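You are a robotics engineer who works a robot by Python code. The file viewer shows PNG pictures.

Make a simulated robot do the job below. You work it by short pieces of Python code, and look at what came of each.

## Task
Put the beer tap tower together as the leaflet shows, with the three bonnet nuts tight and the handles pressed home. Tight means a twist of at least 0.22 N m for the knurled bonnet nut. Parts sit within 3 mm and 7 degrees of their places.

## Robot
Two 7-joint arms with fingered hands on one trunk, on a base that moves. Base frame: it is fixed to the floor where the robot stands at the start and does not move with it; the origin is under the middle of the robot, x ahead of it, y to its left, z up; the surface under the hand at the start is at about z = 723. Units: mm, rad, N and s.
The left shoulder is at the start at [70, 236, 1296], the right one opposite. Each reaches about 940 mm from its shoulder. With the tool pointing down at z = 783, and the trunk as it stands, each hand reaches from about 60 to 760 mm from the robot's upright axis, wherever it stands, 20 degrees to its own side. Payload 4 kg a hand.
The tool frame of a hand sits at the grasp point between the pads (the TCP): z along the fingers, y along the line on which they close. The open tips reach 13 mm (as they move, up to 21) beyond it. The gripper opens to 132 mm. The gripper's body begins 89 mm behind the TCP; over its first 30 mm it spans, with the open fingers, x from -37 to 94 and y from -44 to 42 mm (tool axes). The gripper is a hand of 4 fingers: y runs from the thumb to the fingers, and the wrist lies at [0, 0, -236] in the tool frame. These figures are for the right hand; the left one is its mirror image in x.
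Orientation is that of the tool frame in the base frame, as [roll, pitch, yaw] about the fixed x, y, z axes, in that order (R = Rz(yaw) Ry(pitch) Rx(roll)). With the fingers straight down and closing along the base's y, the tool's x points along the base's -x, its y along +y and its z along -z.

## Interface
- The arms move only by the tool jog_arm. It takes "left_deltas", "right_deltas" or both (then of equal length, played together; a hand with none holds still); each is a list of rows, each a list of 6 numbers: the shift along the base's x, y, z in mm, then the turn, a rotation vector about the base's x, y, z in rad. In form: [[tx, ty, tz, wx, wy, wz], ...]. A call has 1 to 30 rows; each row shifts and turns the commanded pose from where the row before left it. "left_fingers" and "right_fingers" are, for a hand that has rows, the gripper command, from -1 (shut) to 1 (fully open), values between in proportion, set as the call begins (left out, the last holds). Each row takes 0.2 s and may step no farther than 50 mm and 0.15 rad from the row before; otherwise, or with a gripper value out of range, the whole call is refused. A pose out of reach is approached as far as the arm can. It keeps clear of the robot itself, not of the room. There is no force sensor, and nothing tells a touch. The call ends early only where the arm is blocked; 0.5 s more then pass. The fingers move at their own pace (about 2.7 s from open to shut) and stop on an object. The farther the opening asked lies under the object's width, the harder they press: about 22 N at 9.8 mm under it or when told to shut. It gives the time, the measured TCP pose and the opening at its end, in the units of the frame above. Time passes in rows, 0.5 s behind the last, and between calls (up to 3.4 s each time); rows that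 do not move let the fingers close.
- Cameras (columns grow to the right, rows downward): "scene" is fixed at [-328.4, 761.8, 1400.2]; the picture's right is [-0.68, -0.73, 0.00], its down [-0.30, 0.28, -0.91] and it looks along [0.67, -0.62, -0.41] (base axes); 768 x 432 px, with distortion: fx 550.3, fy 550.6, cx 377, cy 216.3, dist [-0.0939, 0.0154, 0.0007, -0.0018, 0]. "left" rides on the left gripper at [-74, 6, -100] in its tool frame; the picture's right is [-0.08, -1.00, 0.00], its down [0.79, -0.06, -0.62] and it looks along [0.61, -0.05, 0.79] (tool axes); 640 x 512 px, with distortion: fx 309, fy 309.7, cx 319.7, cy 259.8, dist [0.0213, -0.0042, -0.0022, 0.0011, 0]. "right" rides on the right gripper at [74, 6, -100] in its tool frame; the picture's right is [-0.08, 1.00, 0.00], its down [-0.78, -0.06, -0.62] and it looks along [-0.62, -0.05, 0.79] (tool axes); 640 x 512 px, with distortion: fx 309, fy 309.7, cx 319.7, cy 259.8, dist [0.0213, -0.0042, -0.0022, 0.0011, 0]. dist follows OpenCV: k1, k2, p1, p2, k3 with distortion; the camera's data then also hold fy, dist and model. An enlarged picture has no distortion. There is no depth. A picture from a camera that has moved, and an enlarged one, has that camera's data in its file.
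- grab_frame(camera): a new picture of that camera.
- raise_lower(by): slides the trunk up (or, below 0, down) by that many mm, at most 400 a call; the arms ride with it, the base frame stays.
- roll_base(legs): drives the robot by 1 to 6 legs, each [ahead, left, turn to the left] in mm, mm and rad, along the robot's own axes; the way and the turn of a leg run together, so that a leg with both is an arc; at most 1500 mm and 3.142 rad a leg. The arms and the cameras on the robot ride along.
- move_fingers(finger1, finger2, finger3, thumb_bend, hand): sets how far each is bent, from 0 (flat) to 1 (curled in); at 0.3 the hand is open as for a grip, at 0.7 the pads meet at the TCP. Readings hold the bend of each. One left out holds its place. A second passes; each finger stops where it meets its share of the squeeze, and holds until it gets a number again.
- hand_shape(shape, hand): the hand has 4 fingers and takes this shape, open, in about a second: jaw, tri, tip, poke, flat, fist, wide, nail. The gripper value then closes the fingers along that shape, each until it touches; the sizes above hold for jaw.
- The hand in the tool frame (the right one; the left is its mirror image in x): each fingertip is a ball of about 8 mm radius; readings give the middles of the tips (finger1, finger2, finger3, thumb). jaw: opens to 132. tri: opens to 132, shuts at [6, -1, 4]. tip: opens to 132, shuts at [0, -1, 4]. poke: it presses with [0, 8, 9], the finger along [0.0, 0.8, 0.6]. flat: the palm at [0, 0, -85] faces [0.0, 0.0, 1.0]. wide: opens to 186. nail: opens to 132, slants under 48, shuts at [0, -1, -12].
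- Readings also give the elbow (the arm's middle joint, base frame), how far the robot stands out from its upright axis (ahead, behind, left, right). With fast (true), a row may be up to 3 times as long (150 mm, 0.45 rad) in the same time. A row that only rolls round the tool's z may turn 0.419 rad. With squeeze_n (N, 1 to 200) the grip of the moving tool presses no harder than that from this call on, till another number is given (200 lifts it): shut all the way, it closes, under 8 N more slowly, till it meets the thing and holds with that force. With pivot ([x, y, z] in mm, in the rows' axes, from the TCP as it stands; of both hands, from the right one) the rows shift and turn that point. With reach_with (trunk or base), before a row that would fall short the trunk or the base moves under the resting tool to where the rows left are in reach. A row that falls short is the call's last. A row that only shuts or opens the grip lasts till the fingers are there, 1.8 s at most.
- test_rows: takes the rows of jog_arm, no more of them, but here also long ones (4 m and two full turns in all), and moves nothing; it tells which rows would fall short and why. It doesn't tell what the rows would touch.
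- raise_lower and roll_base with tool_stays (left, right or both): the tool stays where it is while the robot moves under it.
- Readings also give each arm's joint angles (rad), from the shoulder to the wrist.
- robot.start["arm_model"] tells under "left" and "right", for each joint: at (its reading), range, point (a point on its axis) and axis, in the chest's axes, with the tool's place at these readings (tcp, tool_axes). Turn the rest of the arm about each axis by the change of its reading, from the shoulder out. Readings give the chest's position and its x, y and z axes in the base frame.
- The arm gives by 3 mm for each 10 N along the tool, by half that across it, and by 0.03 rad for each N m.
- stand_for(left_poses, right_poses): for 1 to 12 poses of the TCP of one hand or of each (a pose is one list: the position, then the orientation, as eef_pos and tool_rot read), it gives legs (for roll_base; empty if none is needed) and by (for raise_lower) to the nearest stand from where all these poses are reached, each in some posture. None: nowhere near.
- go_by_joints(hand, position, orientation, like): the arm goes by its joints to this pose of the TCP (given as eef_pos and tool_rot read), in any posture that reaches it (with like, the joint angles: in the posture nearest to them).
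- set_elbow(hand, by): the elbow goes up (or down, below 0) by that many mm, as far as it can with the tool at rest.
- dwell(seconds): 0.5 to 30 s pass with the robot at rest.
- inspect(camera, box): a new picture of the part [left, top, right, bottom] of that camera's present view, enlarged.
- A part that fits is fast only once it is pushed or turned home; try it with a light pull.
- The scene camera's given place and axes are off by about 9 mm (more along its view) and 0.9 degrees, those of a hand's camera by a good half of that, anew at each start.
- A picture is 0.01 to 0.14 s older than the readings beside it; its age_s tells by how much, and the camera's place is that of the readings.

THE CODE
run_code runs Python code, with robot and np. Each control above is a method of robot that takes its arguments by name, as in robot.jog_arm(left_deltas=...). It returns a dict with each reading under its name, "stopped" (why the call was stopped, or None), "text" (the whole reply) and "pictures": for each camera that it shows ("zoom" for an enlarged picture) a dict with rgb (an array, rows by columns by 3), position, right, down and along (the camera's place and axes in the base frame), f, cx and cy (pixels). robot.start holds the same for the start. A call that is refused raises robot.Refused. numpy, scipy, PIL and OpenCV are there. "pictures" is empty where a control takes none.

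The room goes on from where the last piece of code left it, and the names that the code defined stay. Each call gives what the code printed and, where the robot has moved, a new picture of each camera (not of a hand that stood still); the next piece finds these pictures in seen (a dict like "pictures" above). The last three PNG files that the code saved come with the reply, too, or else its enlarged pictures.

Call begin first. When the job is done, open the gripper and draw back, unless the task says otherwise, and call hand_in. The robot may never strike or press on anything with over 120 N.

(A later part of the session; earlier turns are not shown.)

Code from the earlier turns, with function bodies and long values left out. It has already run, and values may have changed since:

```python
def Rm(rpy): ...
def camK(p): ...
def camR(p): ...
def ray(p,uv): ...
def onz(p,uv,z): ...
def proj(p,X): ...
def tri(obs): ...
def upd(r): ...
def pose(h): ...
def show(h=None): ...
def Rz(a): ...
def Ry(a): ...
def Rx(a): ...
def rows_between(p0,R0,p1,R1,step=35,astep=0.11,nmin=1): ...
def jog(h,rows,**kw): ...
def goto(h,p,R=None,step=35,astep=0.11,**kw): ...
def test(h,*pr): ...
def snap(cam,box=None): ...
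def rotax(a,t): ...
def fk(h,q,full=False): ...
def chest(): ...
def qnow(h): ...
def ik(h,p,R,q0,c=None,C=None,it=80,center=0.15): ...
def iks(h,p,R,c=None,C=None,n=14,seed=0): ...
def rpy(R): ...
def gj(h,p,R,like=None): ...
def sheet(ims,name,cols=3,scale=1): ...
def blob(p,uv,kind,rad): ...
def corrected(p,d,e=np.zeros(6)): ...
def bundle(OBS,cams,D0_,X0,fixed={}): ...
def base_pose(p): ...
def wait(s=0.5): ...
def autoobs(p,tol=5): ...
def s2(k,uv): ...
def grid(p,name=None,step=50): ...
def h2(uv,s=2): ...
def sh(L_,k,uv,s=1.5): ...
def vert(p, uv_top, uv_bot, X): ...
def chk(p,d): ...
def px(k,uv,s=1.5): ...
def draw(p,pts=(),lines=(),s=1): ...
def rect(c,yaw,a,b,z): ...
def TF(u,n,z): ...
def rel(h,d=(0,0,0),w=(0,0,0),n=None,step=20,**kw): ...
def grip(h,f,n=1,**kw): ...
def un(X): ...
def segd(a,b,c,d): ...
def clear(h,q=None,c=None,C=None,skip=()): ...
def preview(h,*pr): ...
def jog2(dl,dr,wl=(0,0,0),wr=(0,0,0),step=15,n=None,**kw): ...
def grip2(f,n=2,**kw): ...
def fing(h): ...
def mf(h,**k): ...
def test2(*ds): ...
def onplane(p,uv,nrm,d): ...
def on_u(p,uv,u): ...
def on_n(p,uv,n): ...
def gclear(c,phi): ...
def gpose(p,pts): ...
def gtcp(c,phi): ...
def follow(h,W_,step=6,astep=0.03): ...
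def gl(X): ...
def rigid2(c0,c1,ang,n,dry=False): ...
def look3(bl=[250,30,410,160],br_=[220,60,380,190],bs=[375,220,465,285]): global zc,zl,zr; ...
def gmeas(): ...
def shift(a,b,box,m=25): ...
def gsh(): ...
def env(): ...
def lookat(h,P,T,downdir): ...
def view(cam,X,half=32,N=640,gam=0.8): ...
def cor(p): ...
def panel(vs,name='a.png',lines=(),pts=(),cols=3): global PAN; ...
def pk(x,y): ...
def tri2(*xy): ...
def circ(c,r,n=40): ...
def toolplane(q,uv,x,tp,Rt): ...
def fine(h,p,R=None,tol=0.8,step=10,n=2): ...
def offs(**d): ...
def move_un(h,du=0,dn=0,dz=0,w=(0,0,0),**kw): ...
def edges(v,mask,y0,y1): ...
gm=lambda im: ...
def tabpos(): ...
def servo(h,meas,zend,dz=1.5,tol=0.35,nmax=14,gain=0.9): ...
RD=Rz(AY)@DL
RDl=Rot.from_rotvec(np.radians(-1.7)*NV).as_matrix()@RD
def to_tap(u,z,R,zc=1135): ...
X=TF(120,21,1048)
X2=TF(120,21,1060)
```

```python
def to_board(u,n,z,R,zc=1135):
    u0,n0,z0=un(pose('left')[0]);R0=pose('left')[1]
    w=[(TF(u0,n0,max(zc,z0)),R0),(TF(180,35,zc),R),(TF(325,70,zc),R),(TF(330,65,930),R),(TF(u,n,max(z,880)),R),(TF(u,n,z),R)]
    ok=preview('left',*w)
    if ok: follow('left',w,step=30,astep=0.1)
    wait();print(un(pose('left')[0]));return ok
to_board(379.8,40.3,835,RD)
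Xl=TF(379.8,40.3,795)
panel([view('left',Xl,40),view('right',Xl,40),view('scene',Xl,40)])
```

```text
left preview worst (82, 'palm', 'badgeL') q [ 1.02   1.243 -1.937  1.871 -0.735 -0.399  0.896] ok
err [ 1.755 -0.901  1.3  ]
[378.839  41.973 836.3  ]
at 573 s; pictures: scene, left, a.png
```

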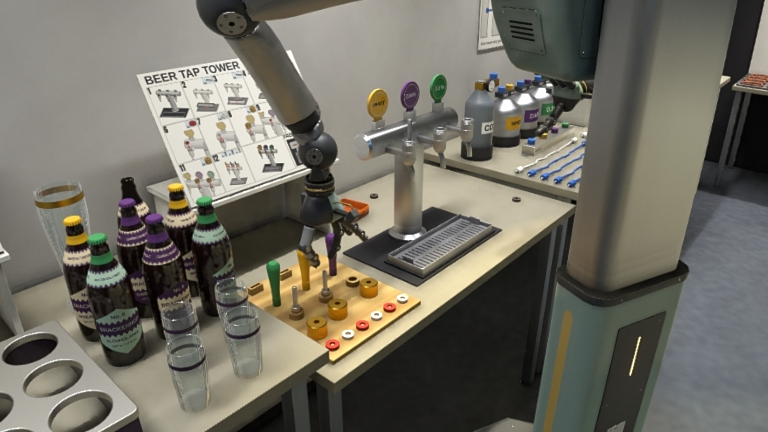

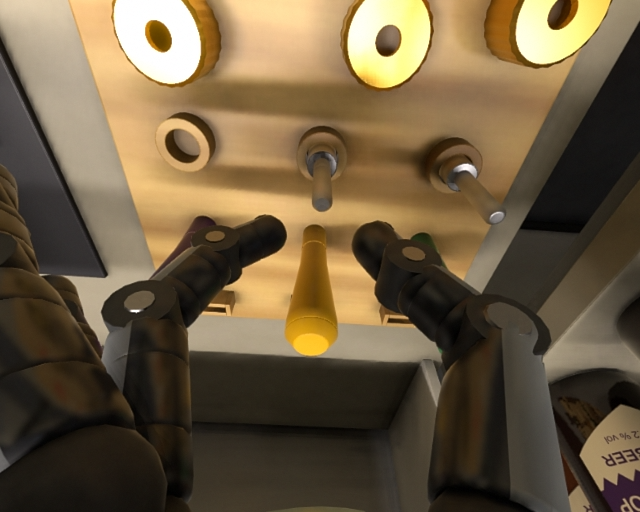

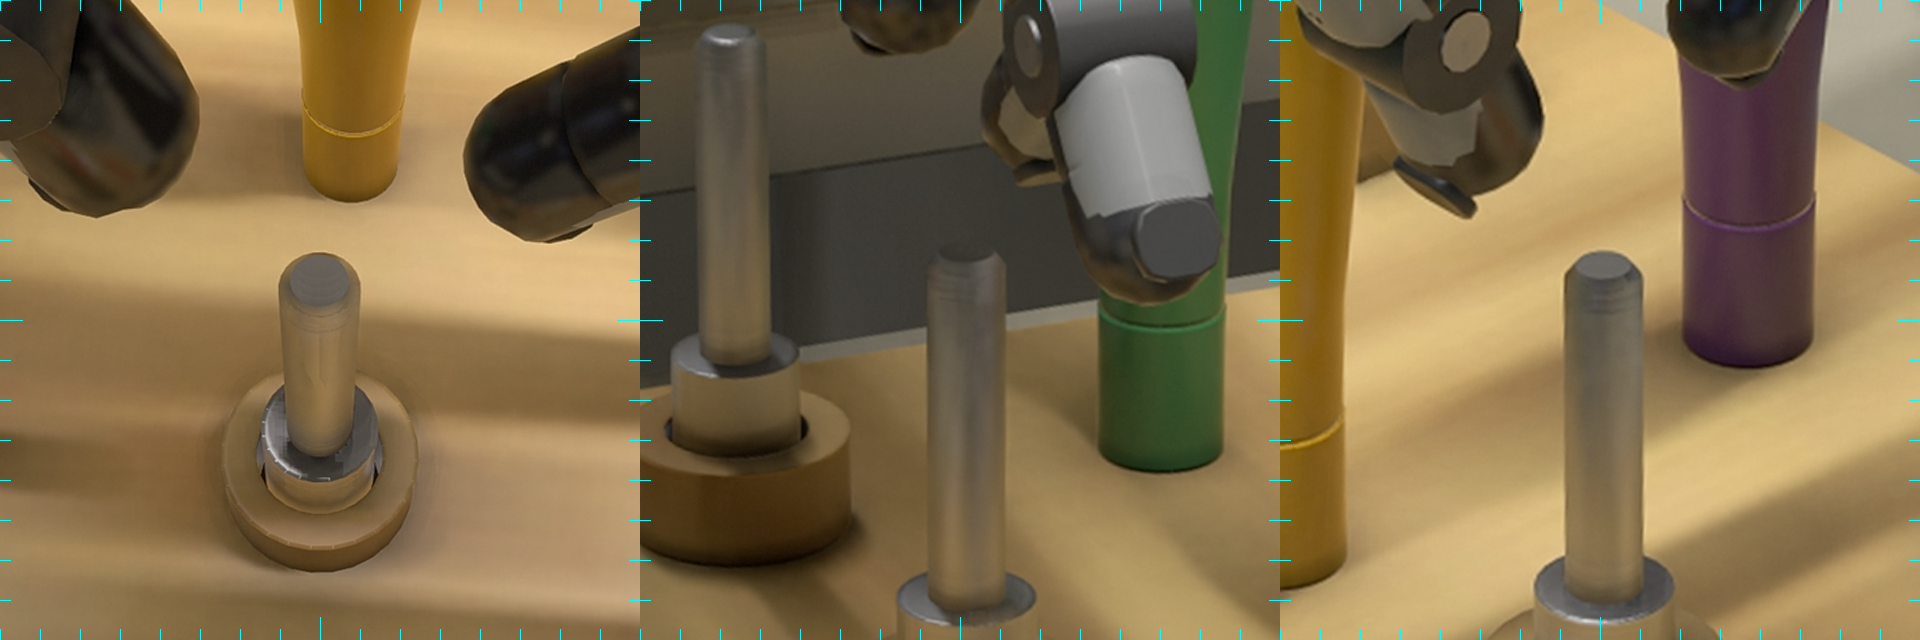

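```python
fine('left',TF(379.8,40.3,797.5),RD)
print('right hand',un(pose('right')[0]))
Xl=TF(379.8,40.3,795)
panel([view('left',Xl,40),view('right',Xl,40),view('scene',Xl,40)])
```

```text
left err [ 0.355  0.599 -0.4  ] [-0.205 -0.019 -0.231]
left at [380.463  40.718 797.3  ]
right hand [-197.494 -145.977 1095.   ]
at 575 s; pictures: scene, left, a.png
```

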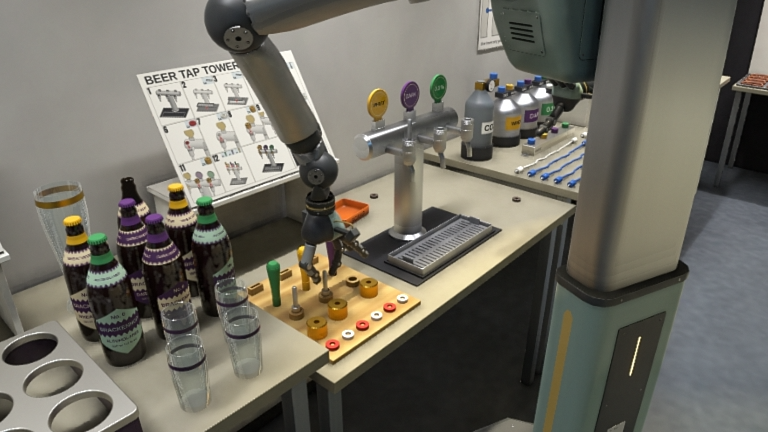

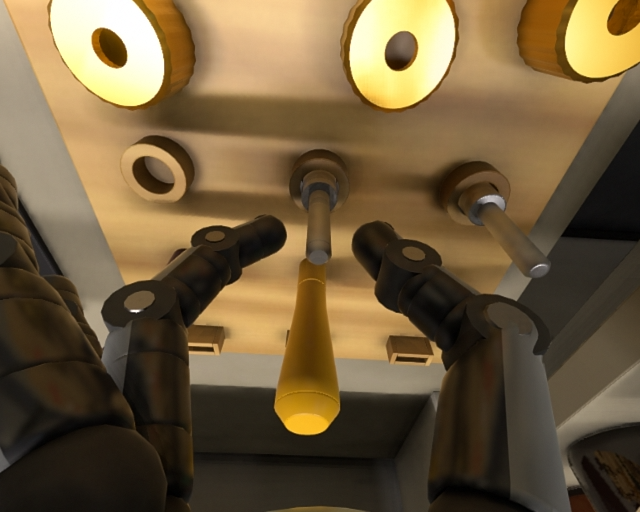

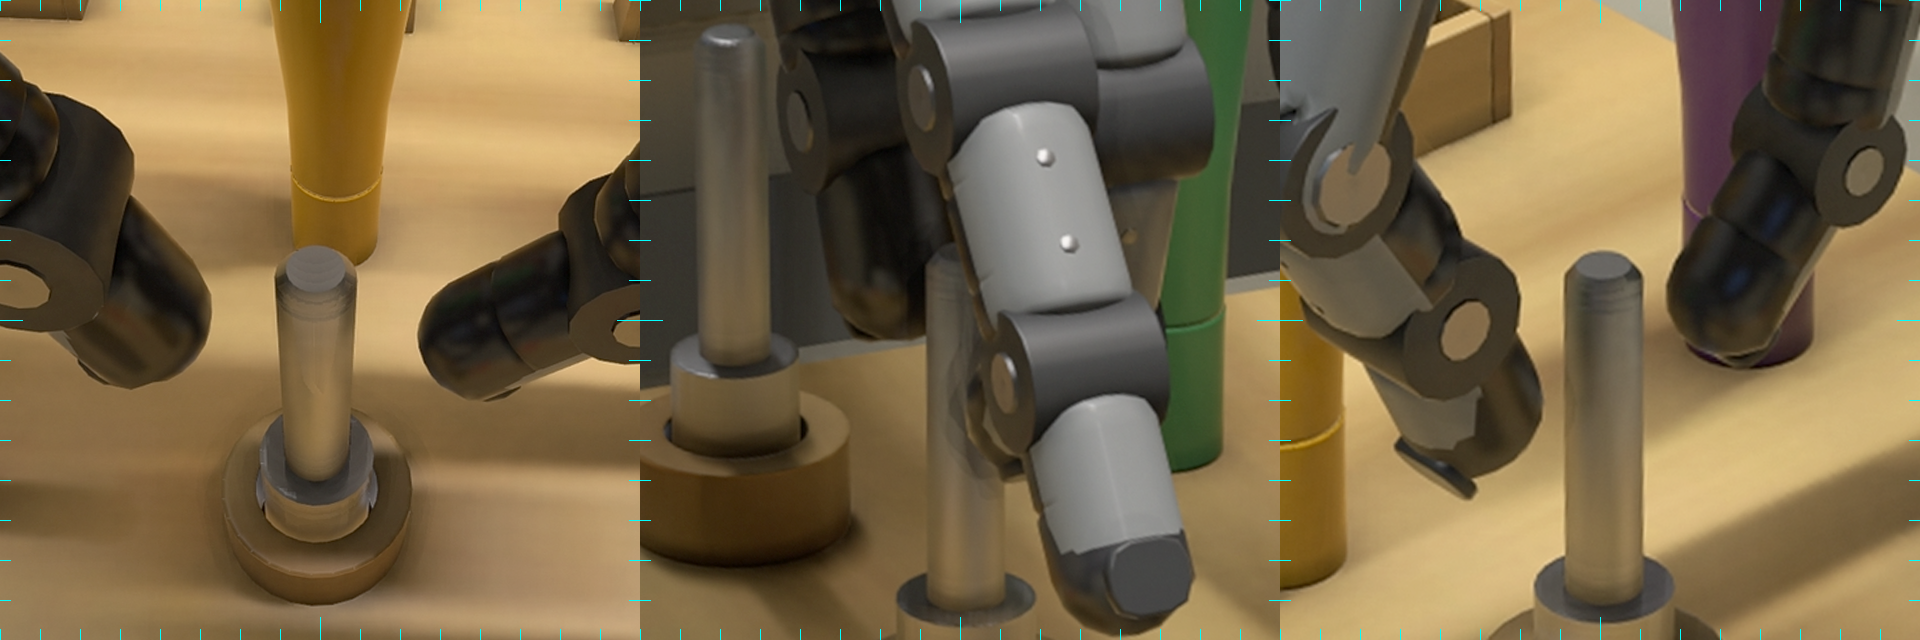

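```python
grip('left',-0.78,2,squeeze_n=10);grip('left',-1,3)
move_un('left',0,0,24,n=4); move_un('left',0,0,50,n=3); wait(); fing('left')
def to_tap2(u,z,R,zc=1135,nf=-25):
    R0=pose('left')[1];u0,n0,z0=un(pose('left')[0])
    w=[(TF(u0,n0,max(z0,915)),R0),(TF(330,65,940),R),(TF(325,70,zc),R),(TF(200,30,zc),R)]
    if u<100: w+=[(TF(150,nf,zc),R),(TF(u+20,nf,zc),R)]
    w+=[(TF(u,21,zc),R),(TF(u,21,z),R)]
    ok=preview('left',*w)
    if ok: follow('left',w,step=22,astep=0.1)
    wait();fing('left');print(un(pose('left')[0]));return ok
w=[(TF(380,40,915),RD),(TF(330,65,940),RDl),(TF(325,70,1135),RDl),(TF(200,30,1135),RDl),(TF(150,-25,1135),RDl),(TF(20,-25,1135),RDl),(TF(0,21,1135),RDl),(TF(0,21,1116),RDl)]
print(preview('left',*w))
w=[(TF(380,40,915),RD),(TF(330,65,940),RDl),(TF(325,70,1170),RDl),(TF(200,30,1170),RDl),(TF(0,21,1170),RDl),(TF(0,21,1116),RDl)]
print(preview('left',*w))
panel([view('left',pose('left')[0]-[0,0,30],50),view('scene',pose('left')[0]-[0,0,30],50)])
```

```text
left gap 14.8 bend [0.02, 0.66, 0.0, 0.65] tips [[-22.6, 100.8, -10.4], [0.8, 15.6, 4.8], [22.6, 103.6, -12.3], [0.5, -17.6, 2.1]] pos [488.4, 156.0, 797.3]
left gap 6.2 bend [0.18, 0.69, 0.18, 0.67] tips [[-22.6, 85.3, 0.7], [0.2, 9.9, 4.5], [23.0, 85.9, -0.4], [0.3, -13.3, 2.9]] pos [487.8, 155.8, 797.3]
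left tip gap 6.1 bend [0.15, 0.69, 0.23, 0.67] tips [[-23.4, 89.3, -0.8], [0.2, 9.9, 4.5], [23.1, 81.8, 3.2], [0.3, -13.3, 2.9]]
left preview worst (70, 'palm', 'badgeM') q [ 1.979  0.266 -2.051  1.975 -1.059  0.209  2.084] ok
True
left preview worst (70, 'palm', 'badgeM') q [ 1.984  0.264 -2.058  1.976 -1.051  0.212  2.086] ok
True
at 581 s; pictures: scene, left, a.png
```

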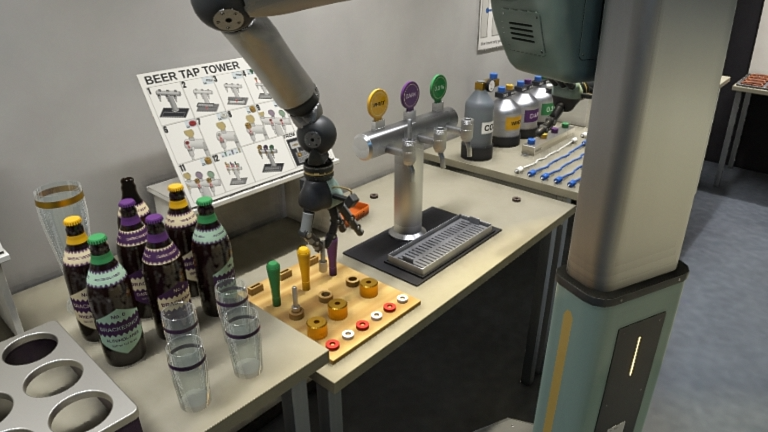

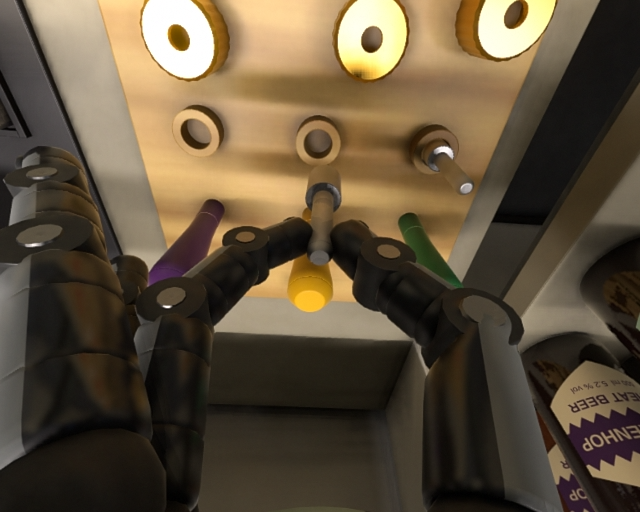

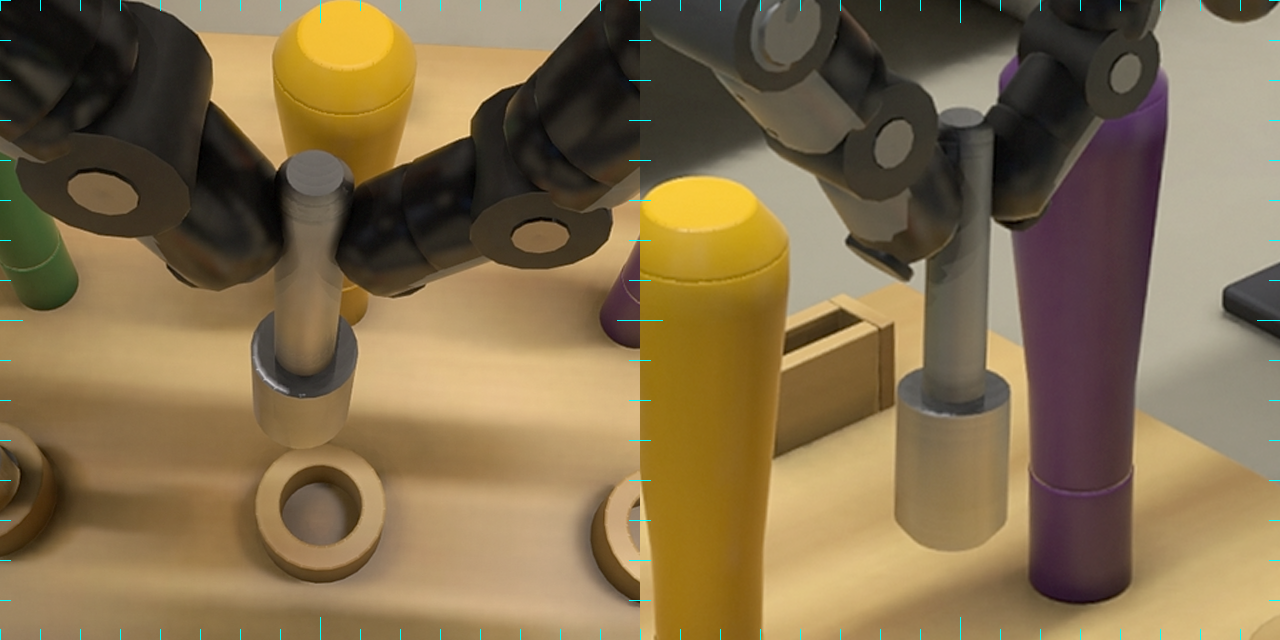

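```python
def to_tap2(u,z,R,zc=1175):
    R0=pose('left')[1];u0,n0,z0=un(pose('left')[0])
    w=[(TF(u0,n0,max(z0,915)),R0),(TF(330,65,940),R),(TF(325,70,zc-30),R),(TF(230,40,zc),R),(TF(u,21,zc),R),(TF(u,21,z),R)]
    ok=preview('left',*w)
    if ok: follow('left',w,step=22,astep=0.1)
    wait();fing('left');print(un(pose('left')[0]));return ok
to_tap2(-1.5,1113,RDl)
X=TF(0,21,1048)
panel([view('left',X),view('right',X),view('scene',X)])
```

```text
left preview worst (68, 'palm', 'badgeM') q [ 1.98   0.257 -2.064  1.97  -1.045  0.208  2.087] ok
err [-3.149 -2.057  0.4  ]
left tip gap 6.2 bend [0.15, 0.69, 0.23, 0.67] tips [[-23.4, 89.3, -0.8], [0.2, 9.9, 4.5], [23.1, 81.8, 3.2], [0.3, -13.3, 2.9]]
[  -2.957   17.702 1113.7  ]
at 590 s; pictures: scene, left, a.png
```

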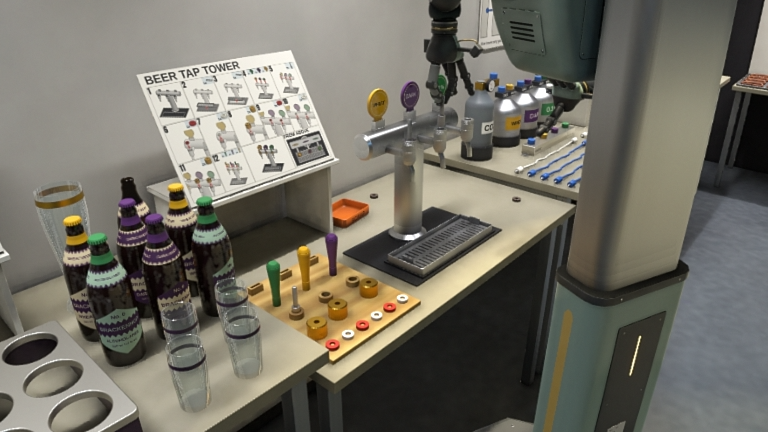

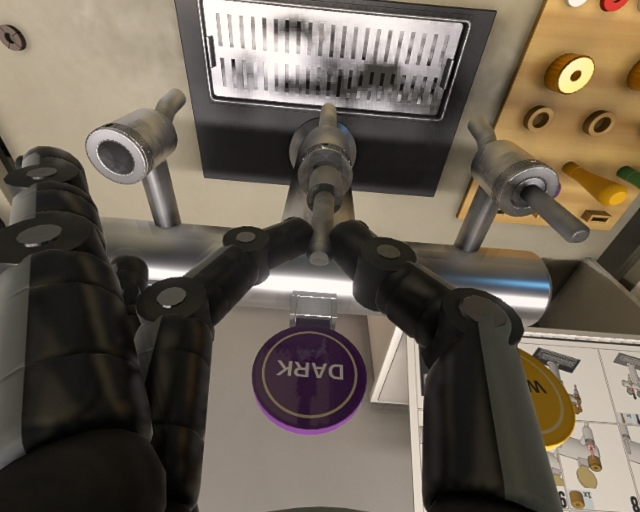

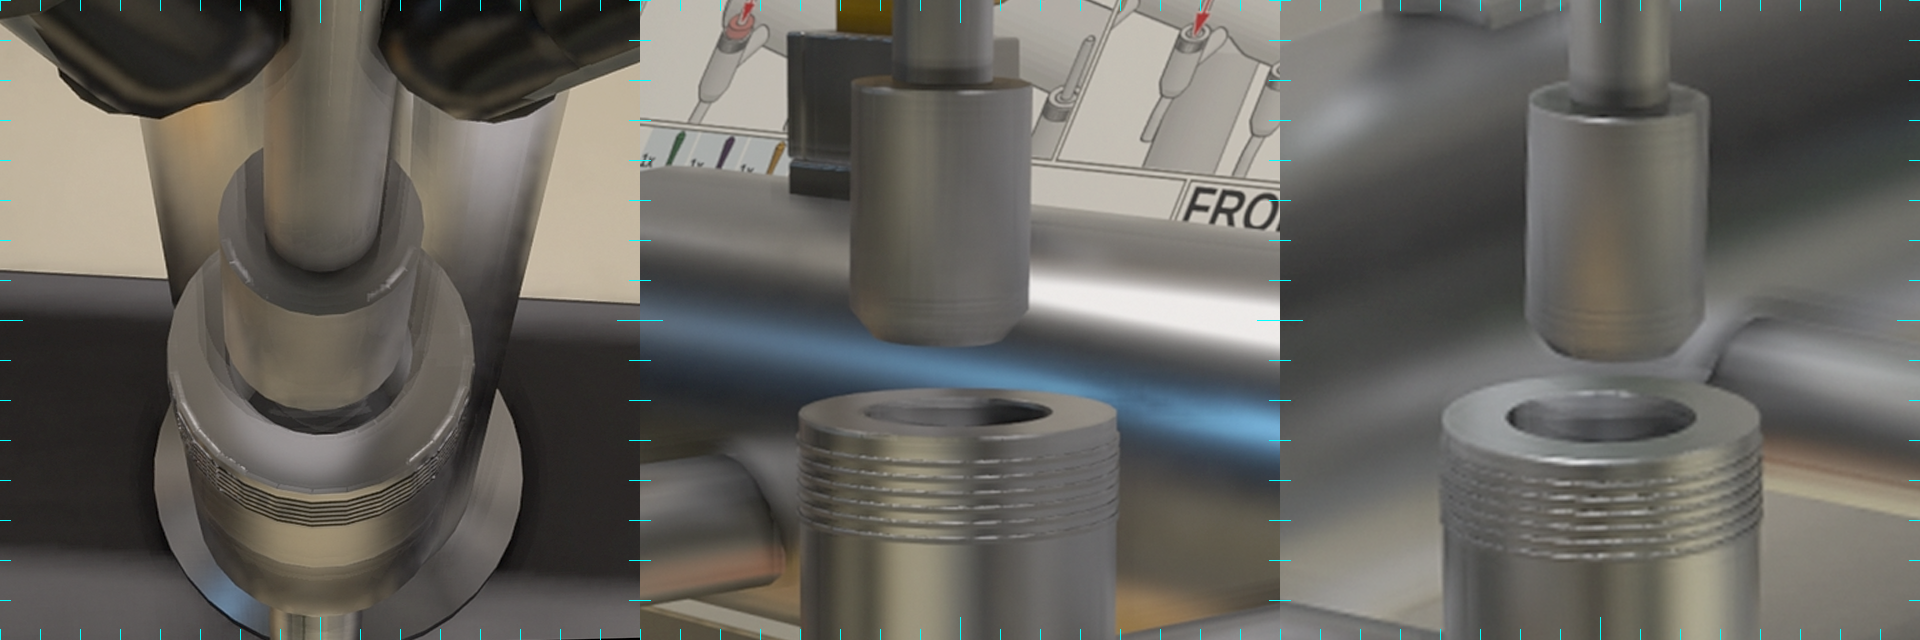

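```python
s=offs(left=-5,right=-18.5,scene=14)
move_un('left',-s[0],-s[1],-3,n=3); wait()
print(un(pose('left')[0]))
panel([view('left',X),view('right',X),view('scene',X)])
```

```text
offset u,n [ 0.421 -2.039] res [-0.042  0.037  0.031]
[  -2.131   20.691 1111.3  ]
at 591 s; pictures: scene, left, a.png
```

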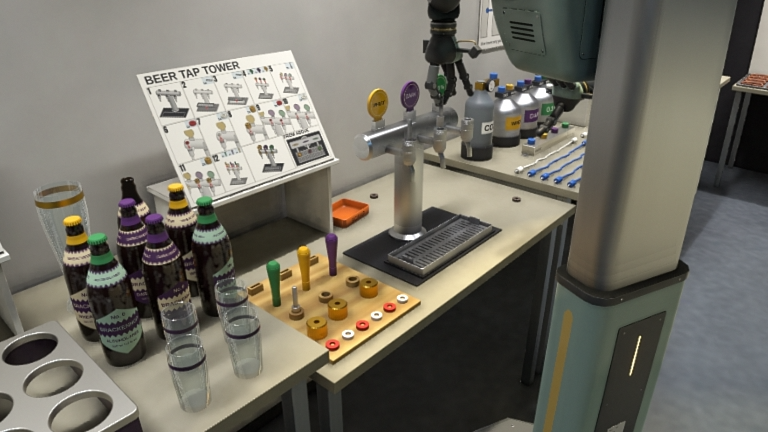

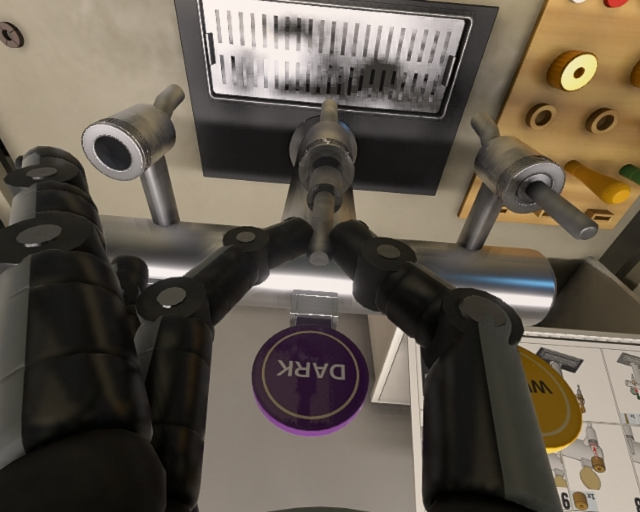

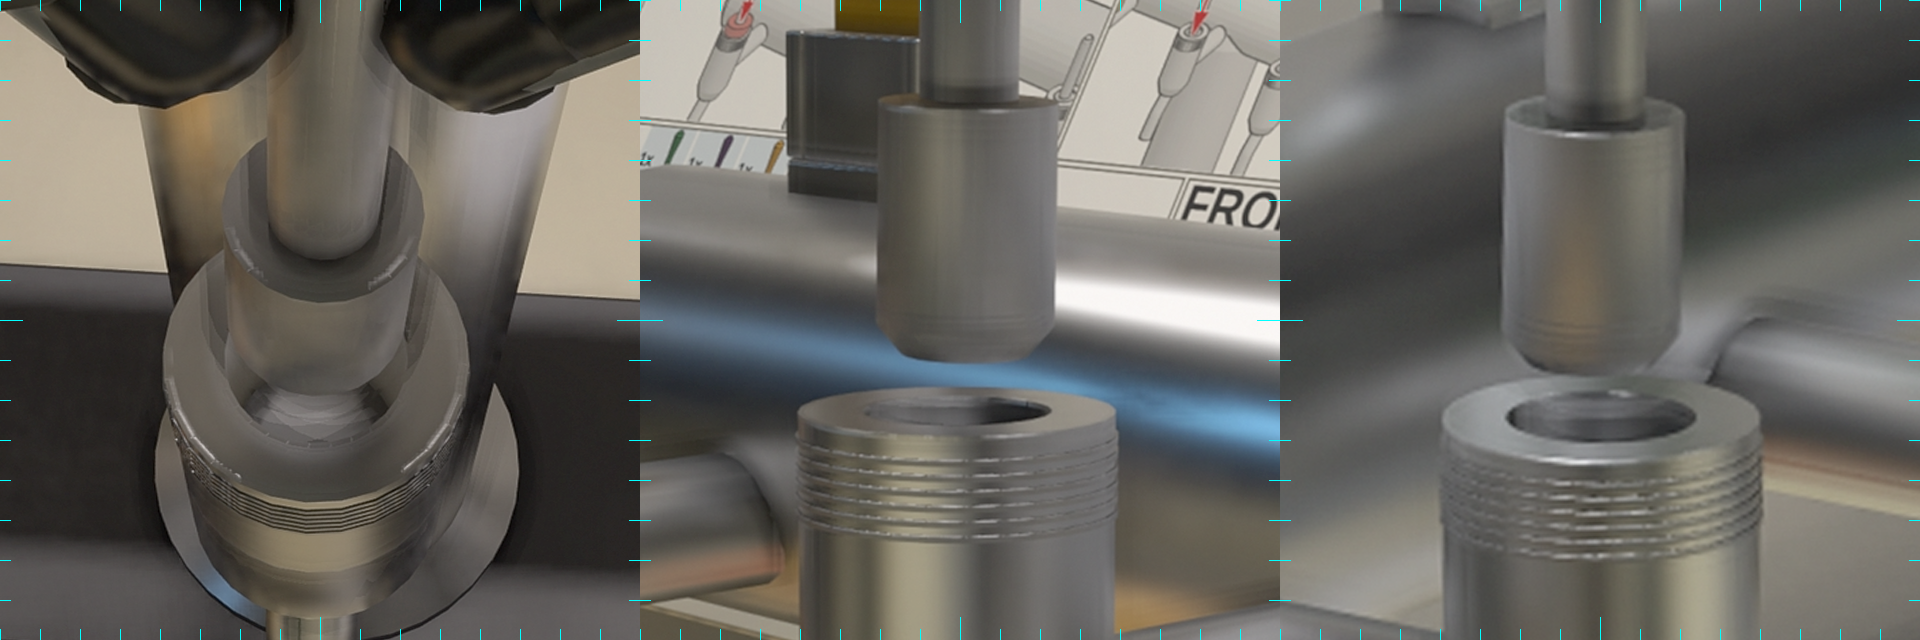

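```python
s=offs(left=0,right=8.5,scene=-10)
move_un('left',-s[0],-s[1]*0.85,-2,n=2); move_un('left',0,0,-5,n=4); wait()
print(un(pose('left')[0]))
panel([view('left',X),view('right',X),view('scene',X)])
```

```text
offset u,n [0.068 1.179] res [ 0.008 -0.007 -0.006]
[  -3.143   19.693 1103.5  ]
at 594 s; pictures: scene, left, a.png
```

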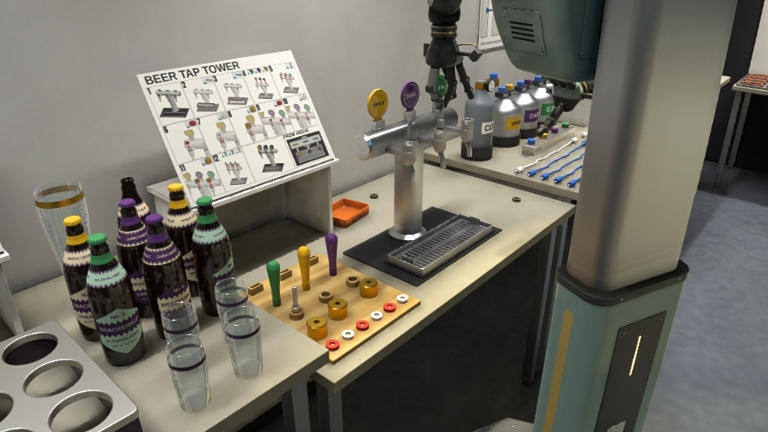

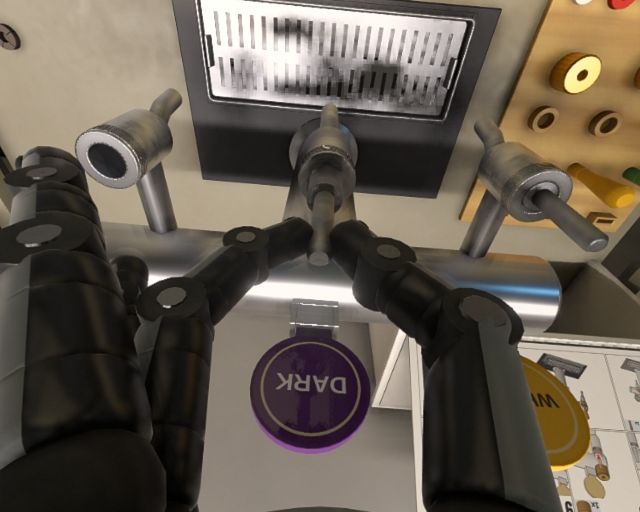

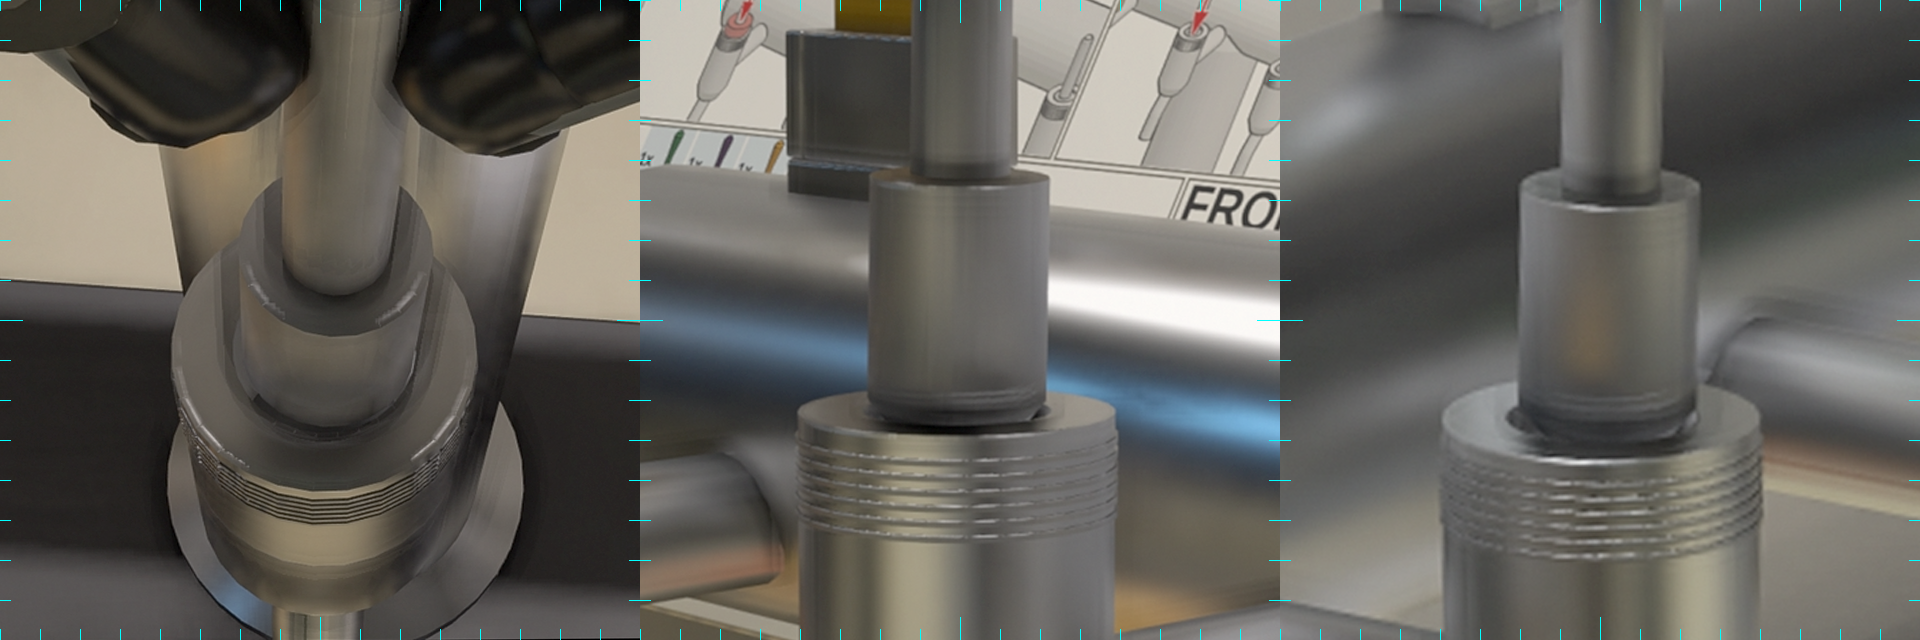

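```python
move_un('left',0.6,0.2,-4,n=4); move_un('left',0,0,-20,n=12); wait()
print(un(pose('left')[0]));fing('left')
X2=TF(0,21,1060)
panel([view('left',X),view('right',X2),view('scene',X2)])
```

```text
[  -3.055   20.907 1079.4  ]
left tip gap 6.2 bend [0.15, 0.69, 0.26, 0.67] tips [[-23.4, 89.3, -0.8], [0.2, 9.9, 4.5], [23.5, 78.0, 3.9], [0.7, -12.2, 3.0]]
at 598 s; pictures: scene, left, a.png
```

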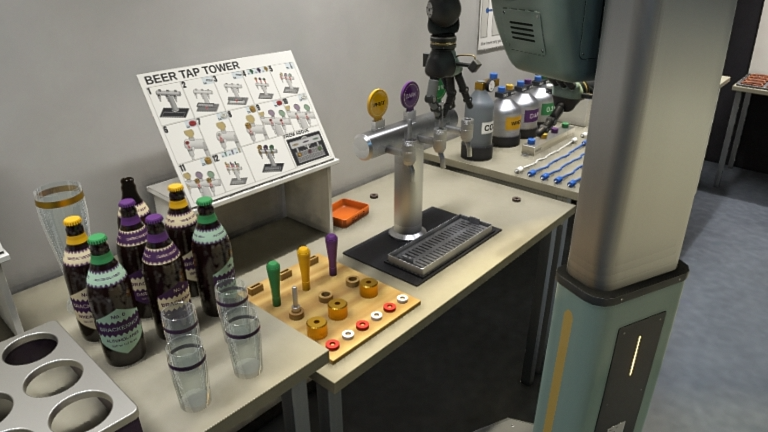

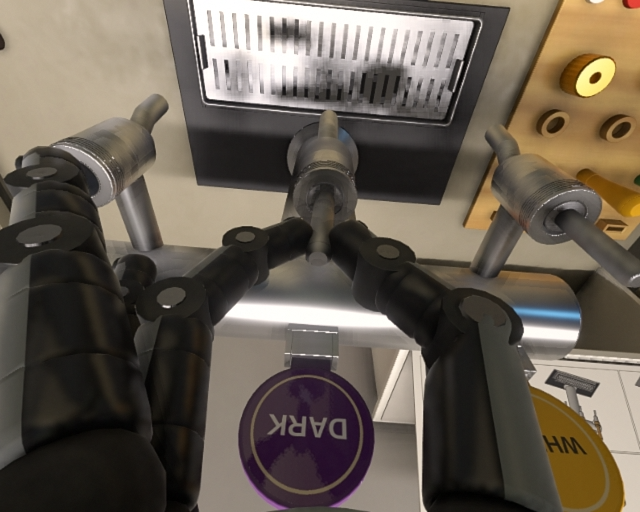

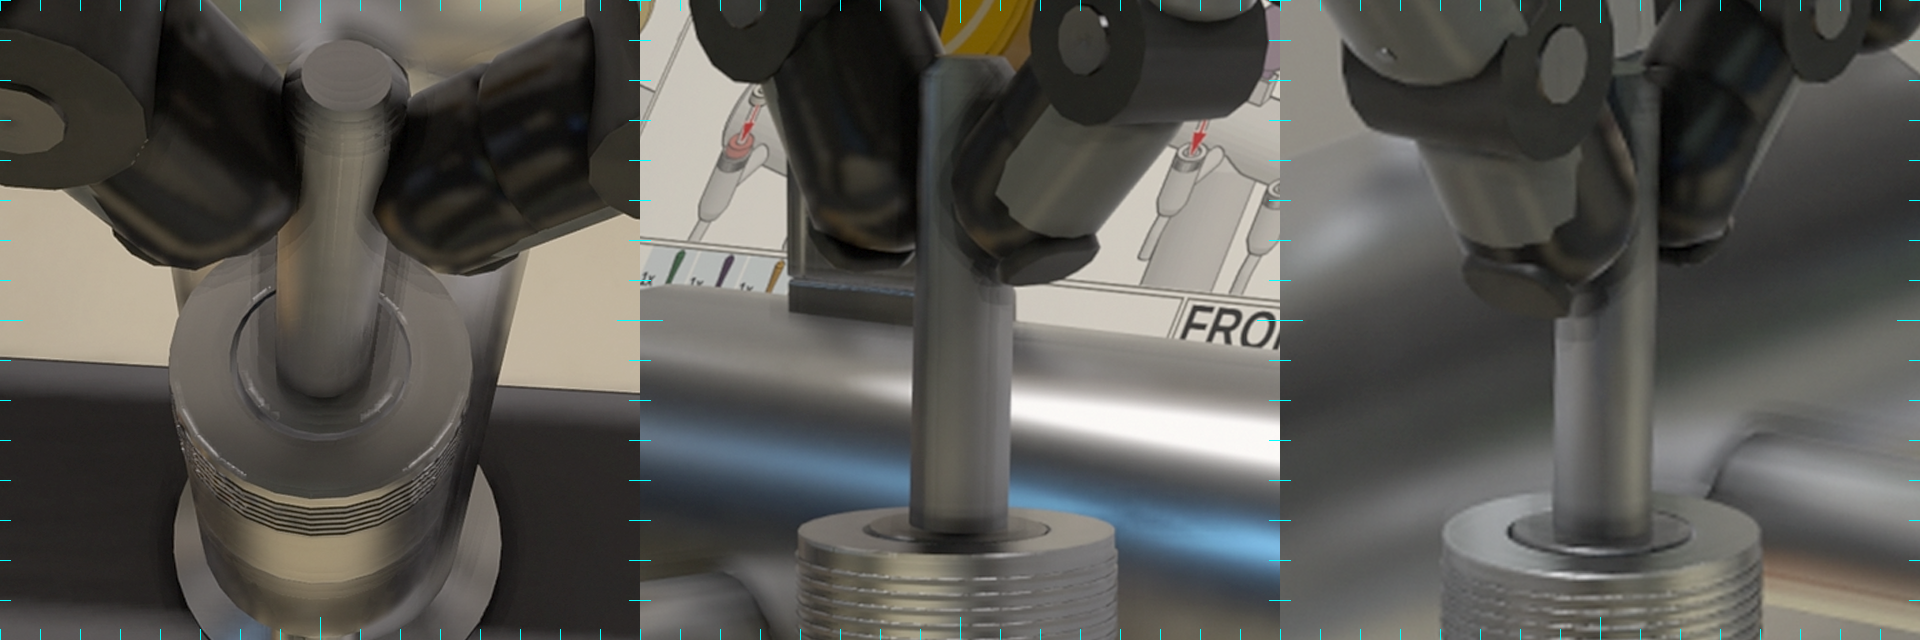

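```python
move_un('left',0.6,0,-1,n=1)
grip('left',-0.8,2);grip('left',-0.6,2)
move_un('left',0,0,50,n=4); wait()
v1=[view('right',X2),view('scene',X2)]
to_board(464.8,39.8,835,RD,zc=1140)
fine('left',TF(464.8,39.8,797.5),RD)
Xl=TF(464.8,39.8,795)
panel(v1+[view('left',Xl,40)])
```

```text
left gap 12.8 bend [0.05, 0.66, 0.04, 0.65] tips [[-22.7, 97.9, -7.3], [-0.1, 13.9, 6.1], [22.7, 100.2, -10.6], [-0.3, -16.4, 3.0]] pos [503.4, -226.3, 1079.1]
left gap 25.1 bend [0.03, 0.62, 0.01, 0.62] tips [[-22.4, 99.8, -9.8], [0.0, 20.6, 6.2], [22.8, 102.0, -12.5], [0.1, -21.9, 3.6]] pos [503.5, -226.2, 1079.1]
left preview worst (72, 'palm', 'bottle95') q [ 0.959  1.419 -1.922  1.828 -0.642 -0.295  0.689] ok
err [ 0.948 -1.787  0.5  ]
[463.131  40.597 835.5  ]
left err [-0.452  1.513 -1.1  ] [-0.112  0.22  -0.173]
left at [464.901  38.854 797.1  ]
at 613 s; pictures: scene, left, a.png
```

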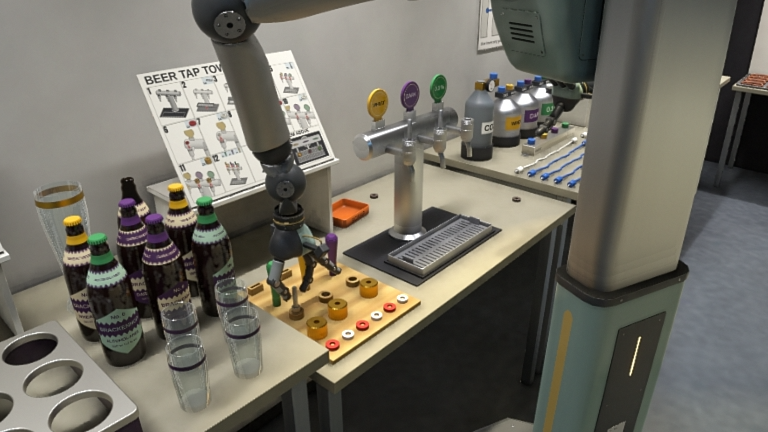

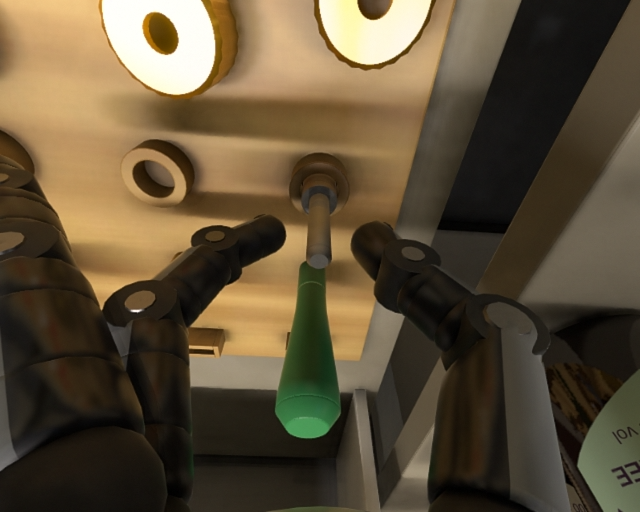

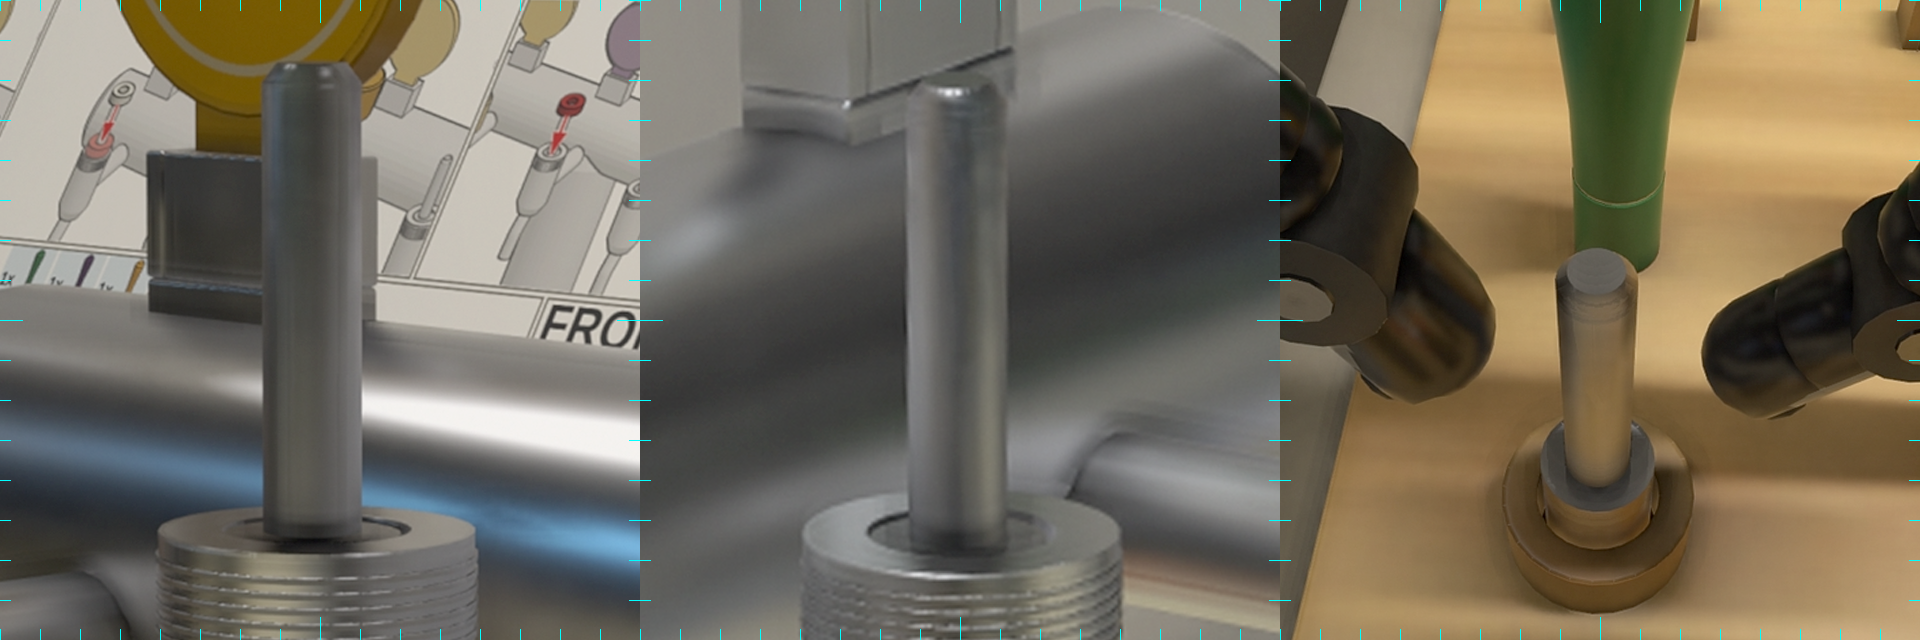

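```python
move_un('left',0,1.3,0,n=1)
grip('left',-0.78,2,squeeze_n=10);grip('left',-1,3)
move_un('left',0,0,24,n=4); move_un('left',0,0,50,n=3); wait(); fing('left')
p,R=pose('right')
for k,t in dict(f1=[23,82,5],f3=[-23,82,5],th=[0,-85,4],cam=[74,6,-100],wr=[0,0,-236]).items(): print(k,un(p+R@np.array(t,float)))
print(env().keys())
w=[(TF(465,40,915),RD),(TF(330,65,940),RDl),(TF(325,70,1145),RDl),(TF(230,40,1175),RDl),(TF(-120,21,1175),RDl),(TF(-120,21,1116),RDl),(TF(-120,21,1078),RDl)]
print(preview('left',*w))
```

```text
left gap 13.8 bend [0.02, 0.66, 0.01, 0.66] tips [[-23.5, 103.0, -12.2], [-0.1, 13.8, 4.5], [22.8, 102.0, -12.5], [0.2, -17.0, 4.0]] pos [479.8, 239.2, 797.2]
left gap 7.5 bend [0.21, 0.69, 0.2, 0.68] tips [[-23.1, 84.3, 0.8], [-0.4, 9.4, 4.4], [22.9, 84.4, 1.0], [0.1, -11.5, 2.9]] pos [479.9, 239.2, 797.0]
left tip gap 7.5 bend [0.27, 0.69, 0.26, 0.68] tips [[-22.9, 76.6, 3.9], [-0.4, 9.4, 4.4], [22.7, 77.8, 3.4], [0.1, -11.5, 2.9]]
f1 [-184.572 -170.852 1175.604]
f3 [-189.145 -125.101 1176.984]
th [-198.678 -144.135 1009.754]
cam [-288.687 -230.4   1104.78 ]
wr [-431.471 -170.41  1109.464]
dict_keys(['tapL', 'spoutL', 'badgeL', 'tapM', 'spoutM', 'badgeM', 'tapR', 'spoutR', 'badgeR', 'bar', 'col', 'co2', 'bottle95', 'neck95', 'bottle192', 'neck192', 'bottle290', 'neck290', 'glass', 'leaf', 'leaf2'])
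left preview worst (43, 'palm', 'badgeR') q [ 1.869 -0.075 -2.088  1.534 -1.014  0.303  2.036] ok
True
at 619 s; pictures: scene, left
```

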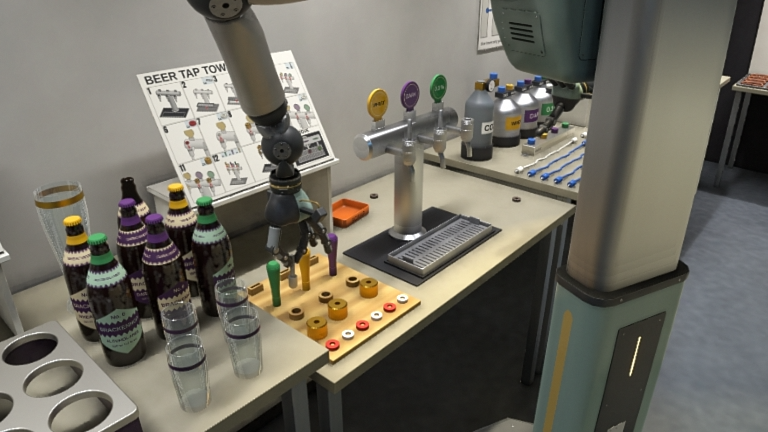

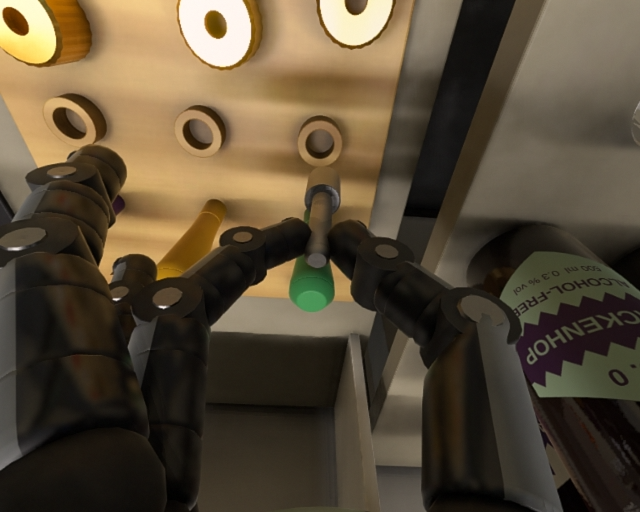

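```python
to_tap2(-121,1112,RDl)
X=TF(-120,21,1048)
panel([view('left',X),view('right',X),view('scene',X)])
```

```text
left preview worst (67, 'palm', 'badgeR') q [ 1.933 -0.063 -2.055  1.554 -1.041  0.357  2.043] ok
err [-0.549  1.126  1.   ]
left tip gap 7.4 bend [0.27, 0.69, 0.26, 0.68] tips [[-22.9, 76.6, 3.9], [-0.4, 9.4, 4.4], [22.7, 77.8, 3.4], [0.1, -11.5, 2.9]]
[-119.937   20.648 1112.9  ]
at 630 s; pictures: scene, left, a.png
```

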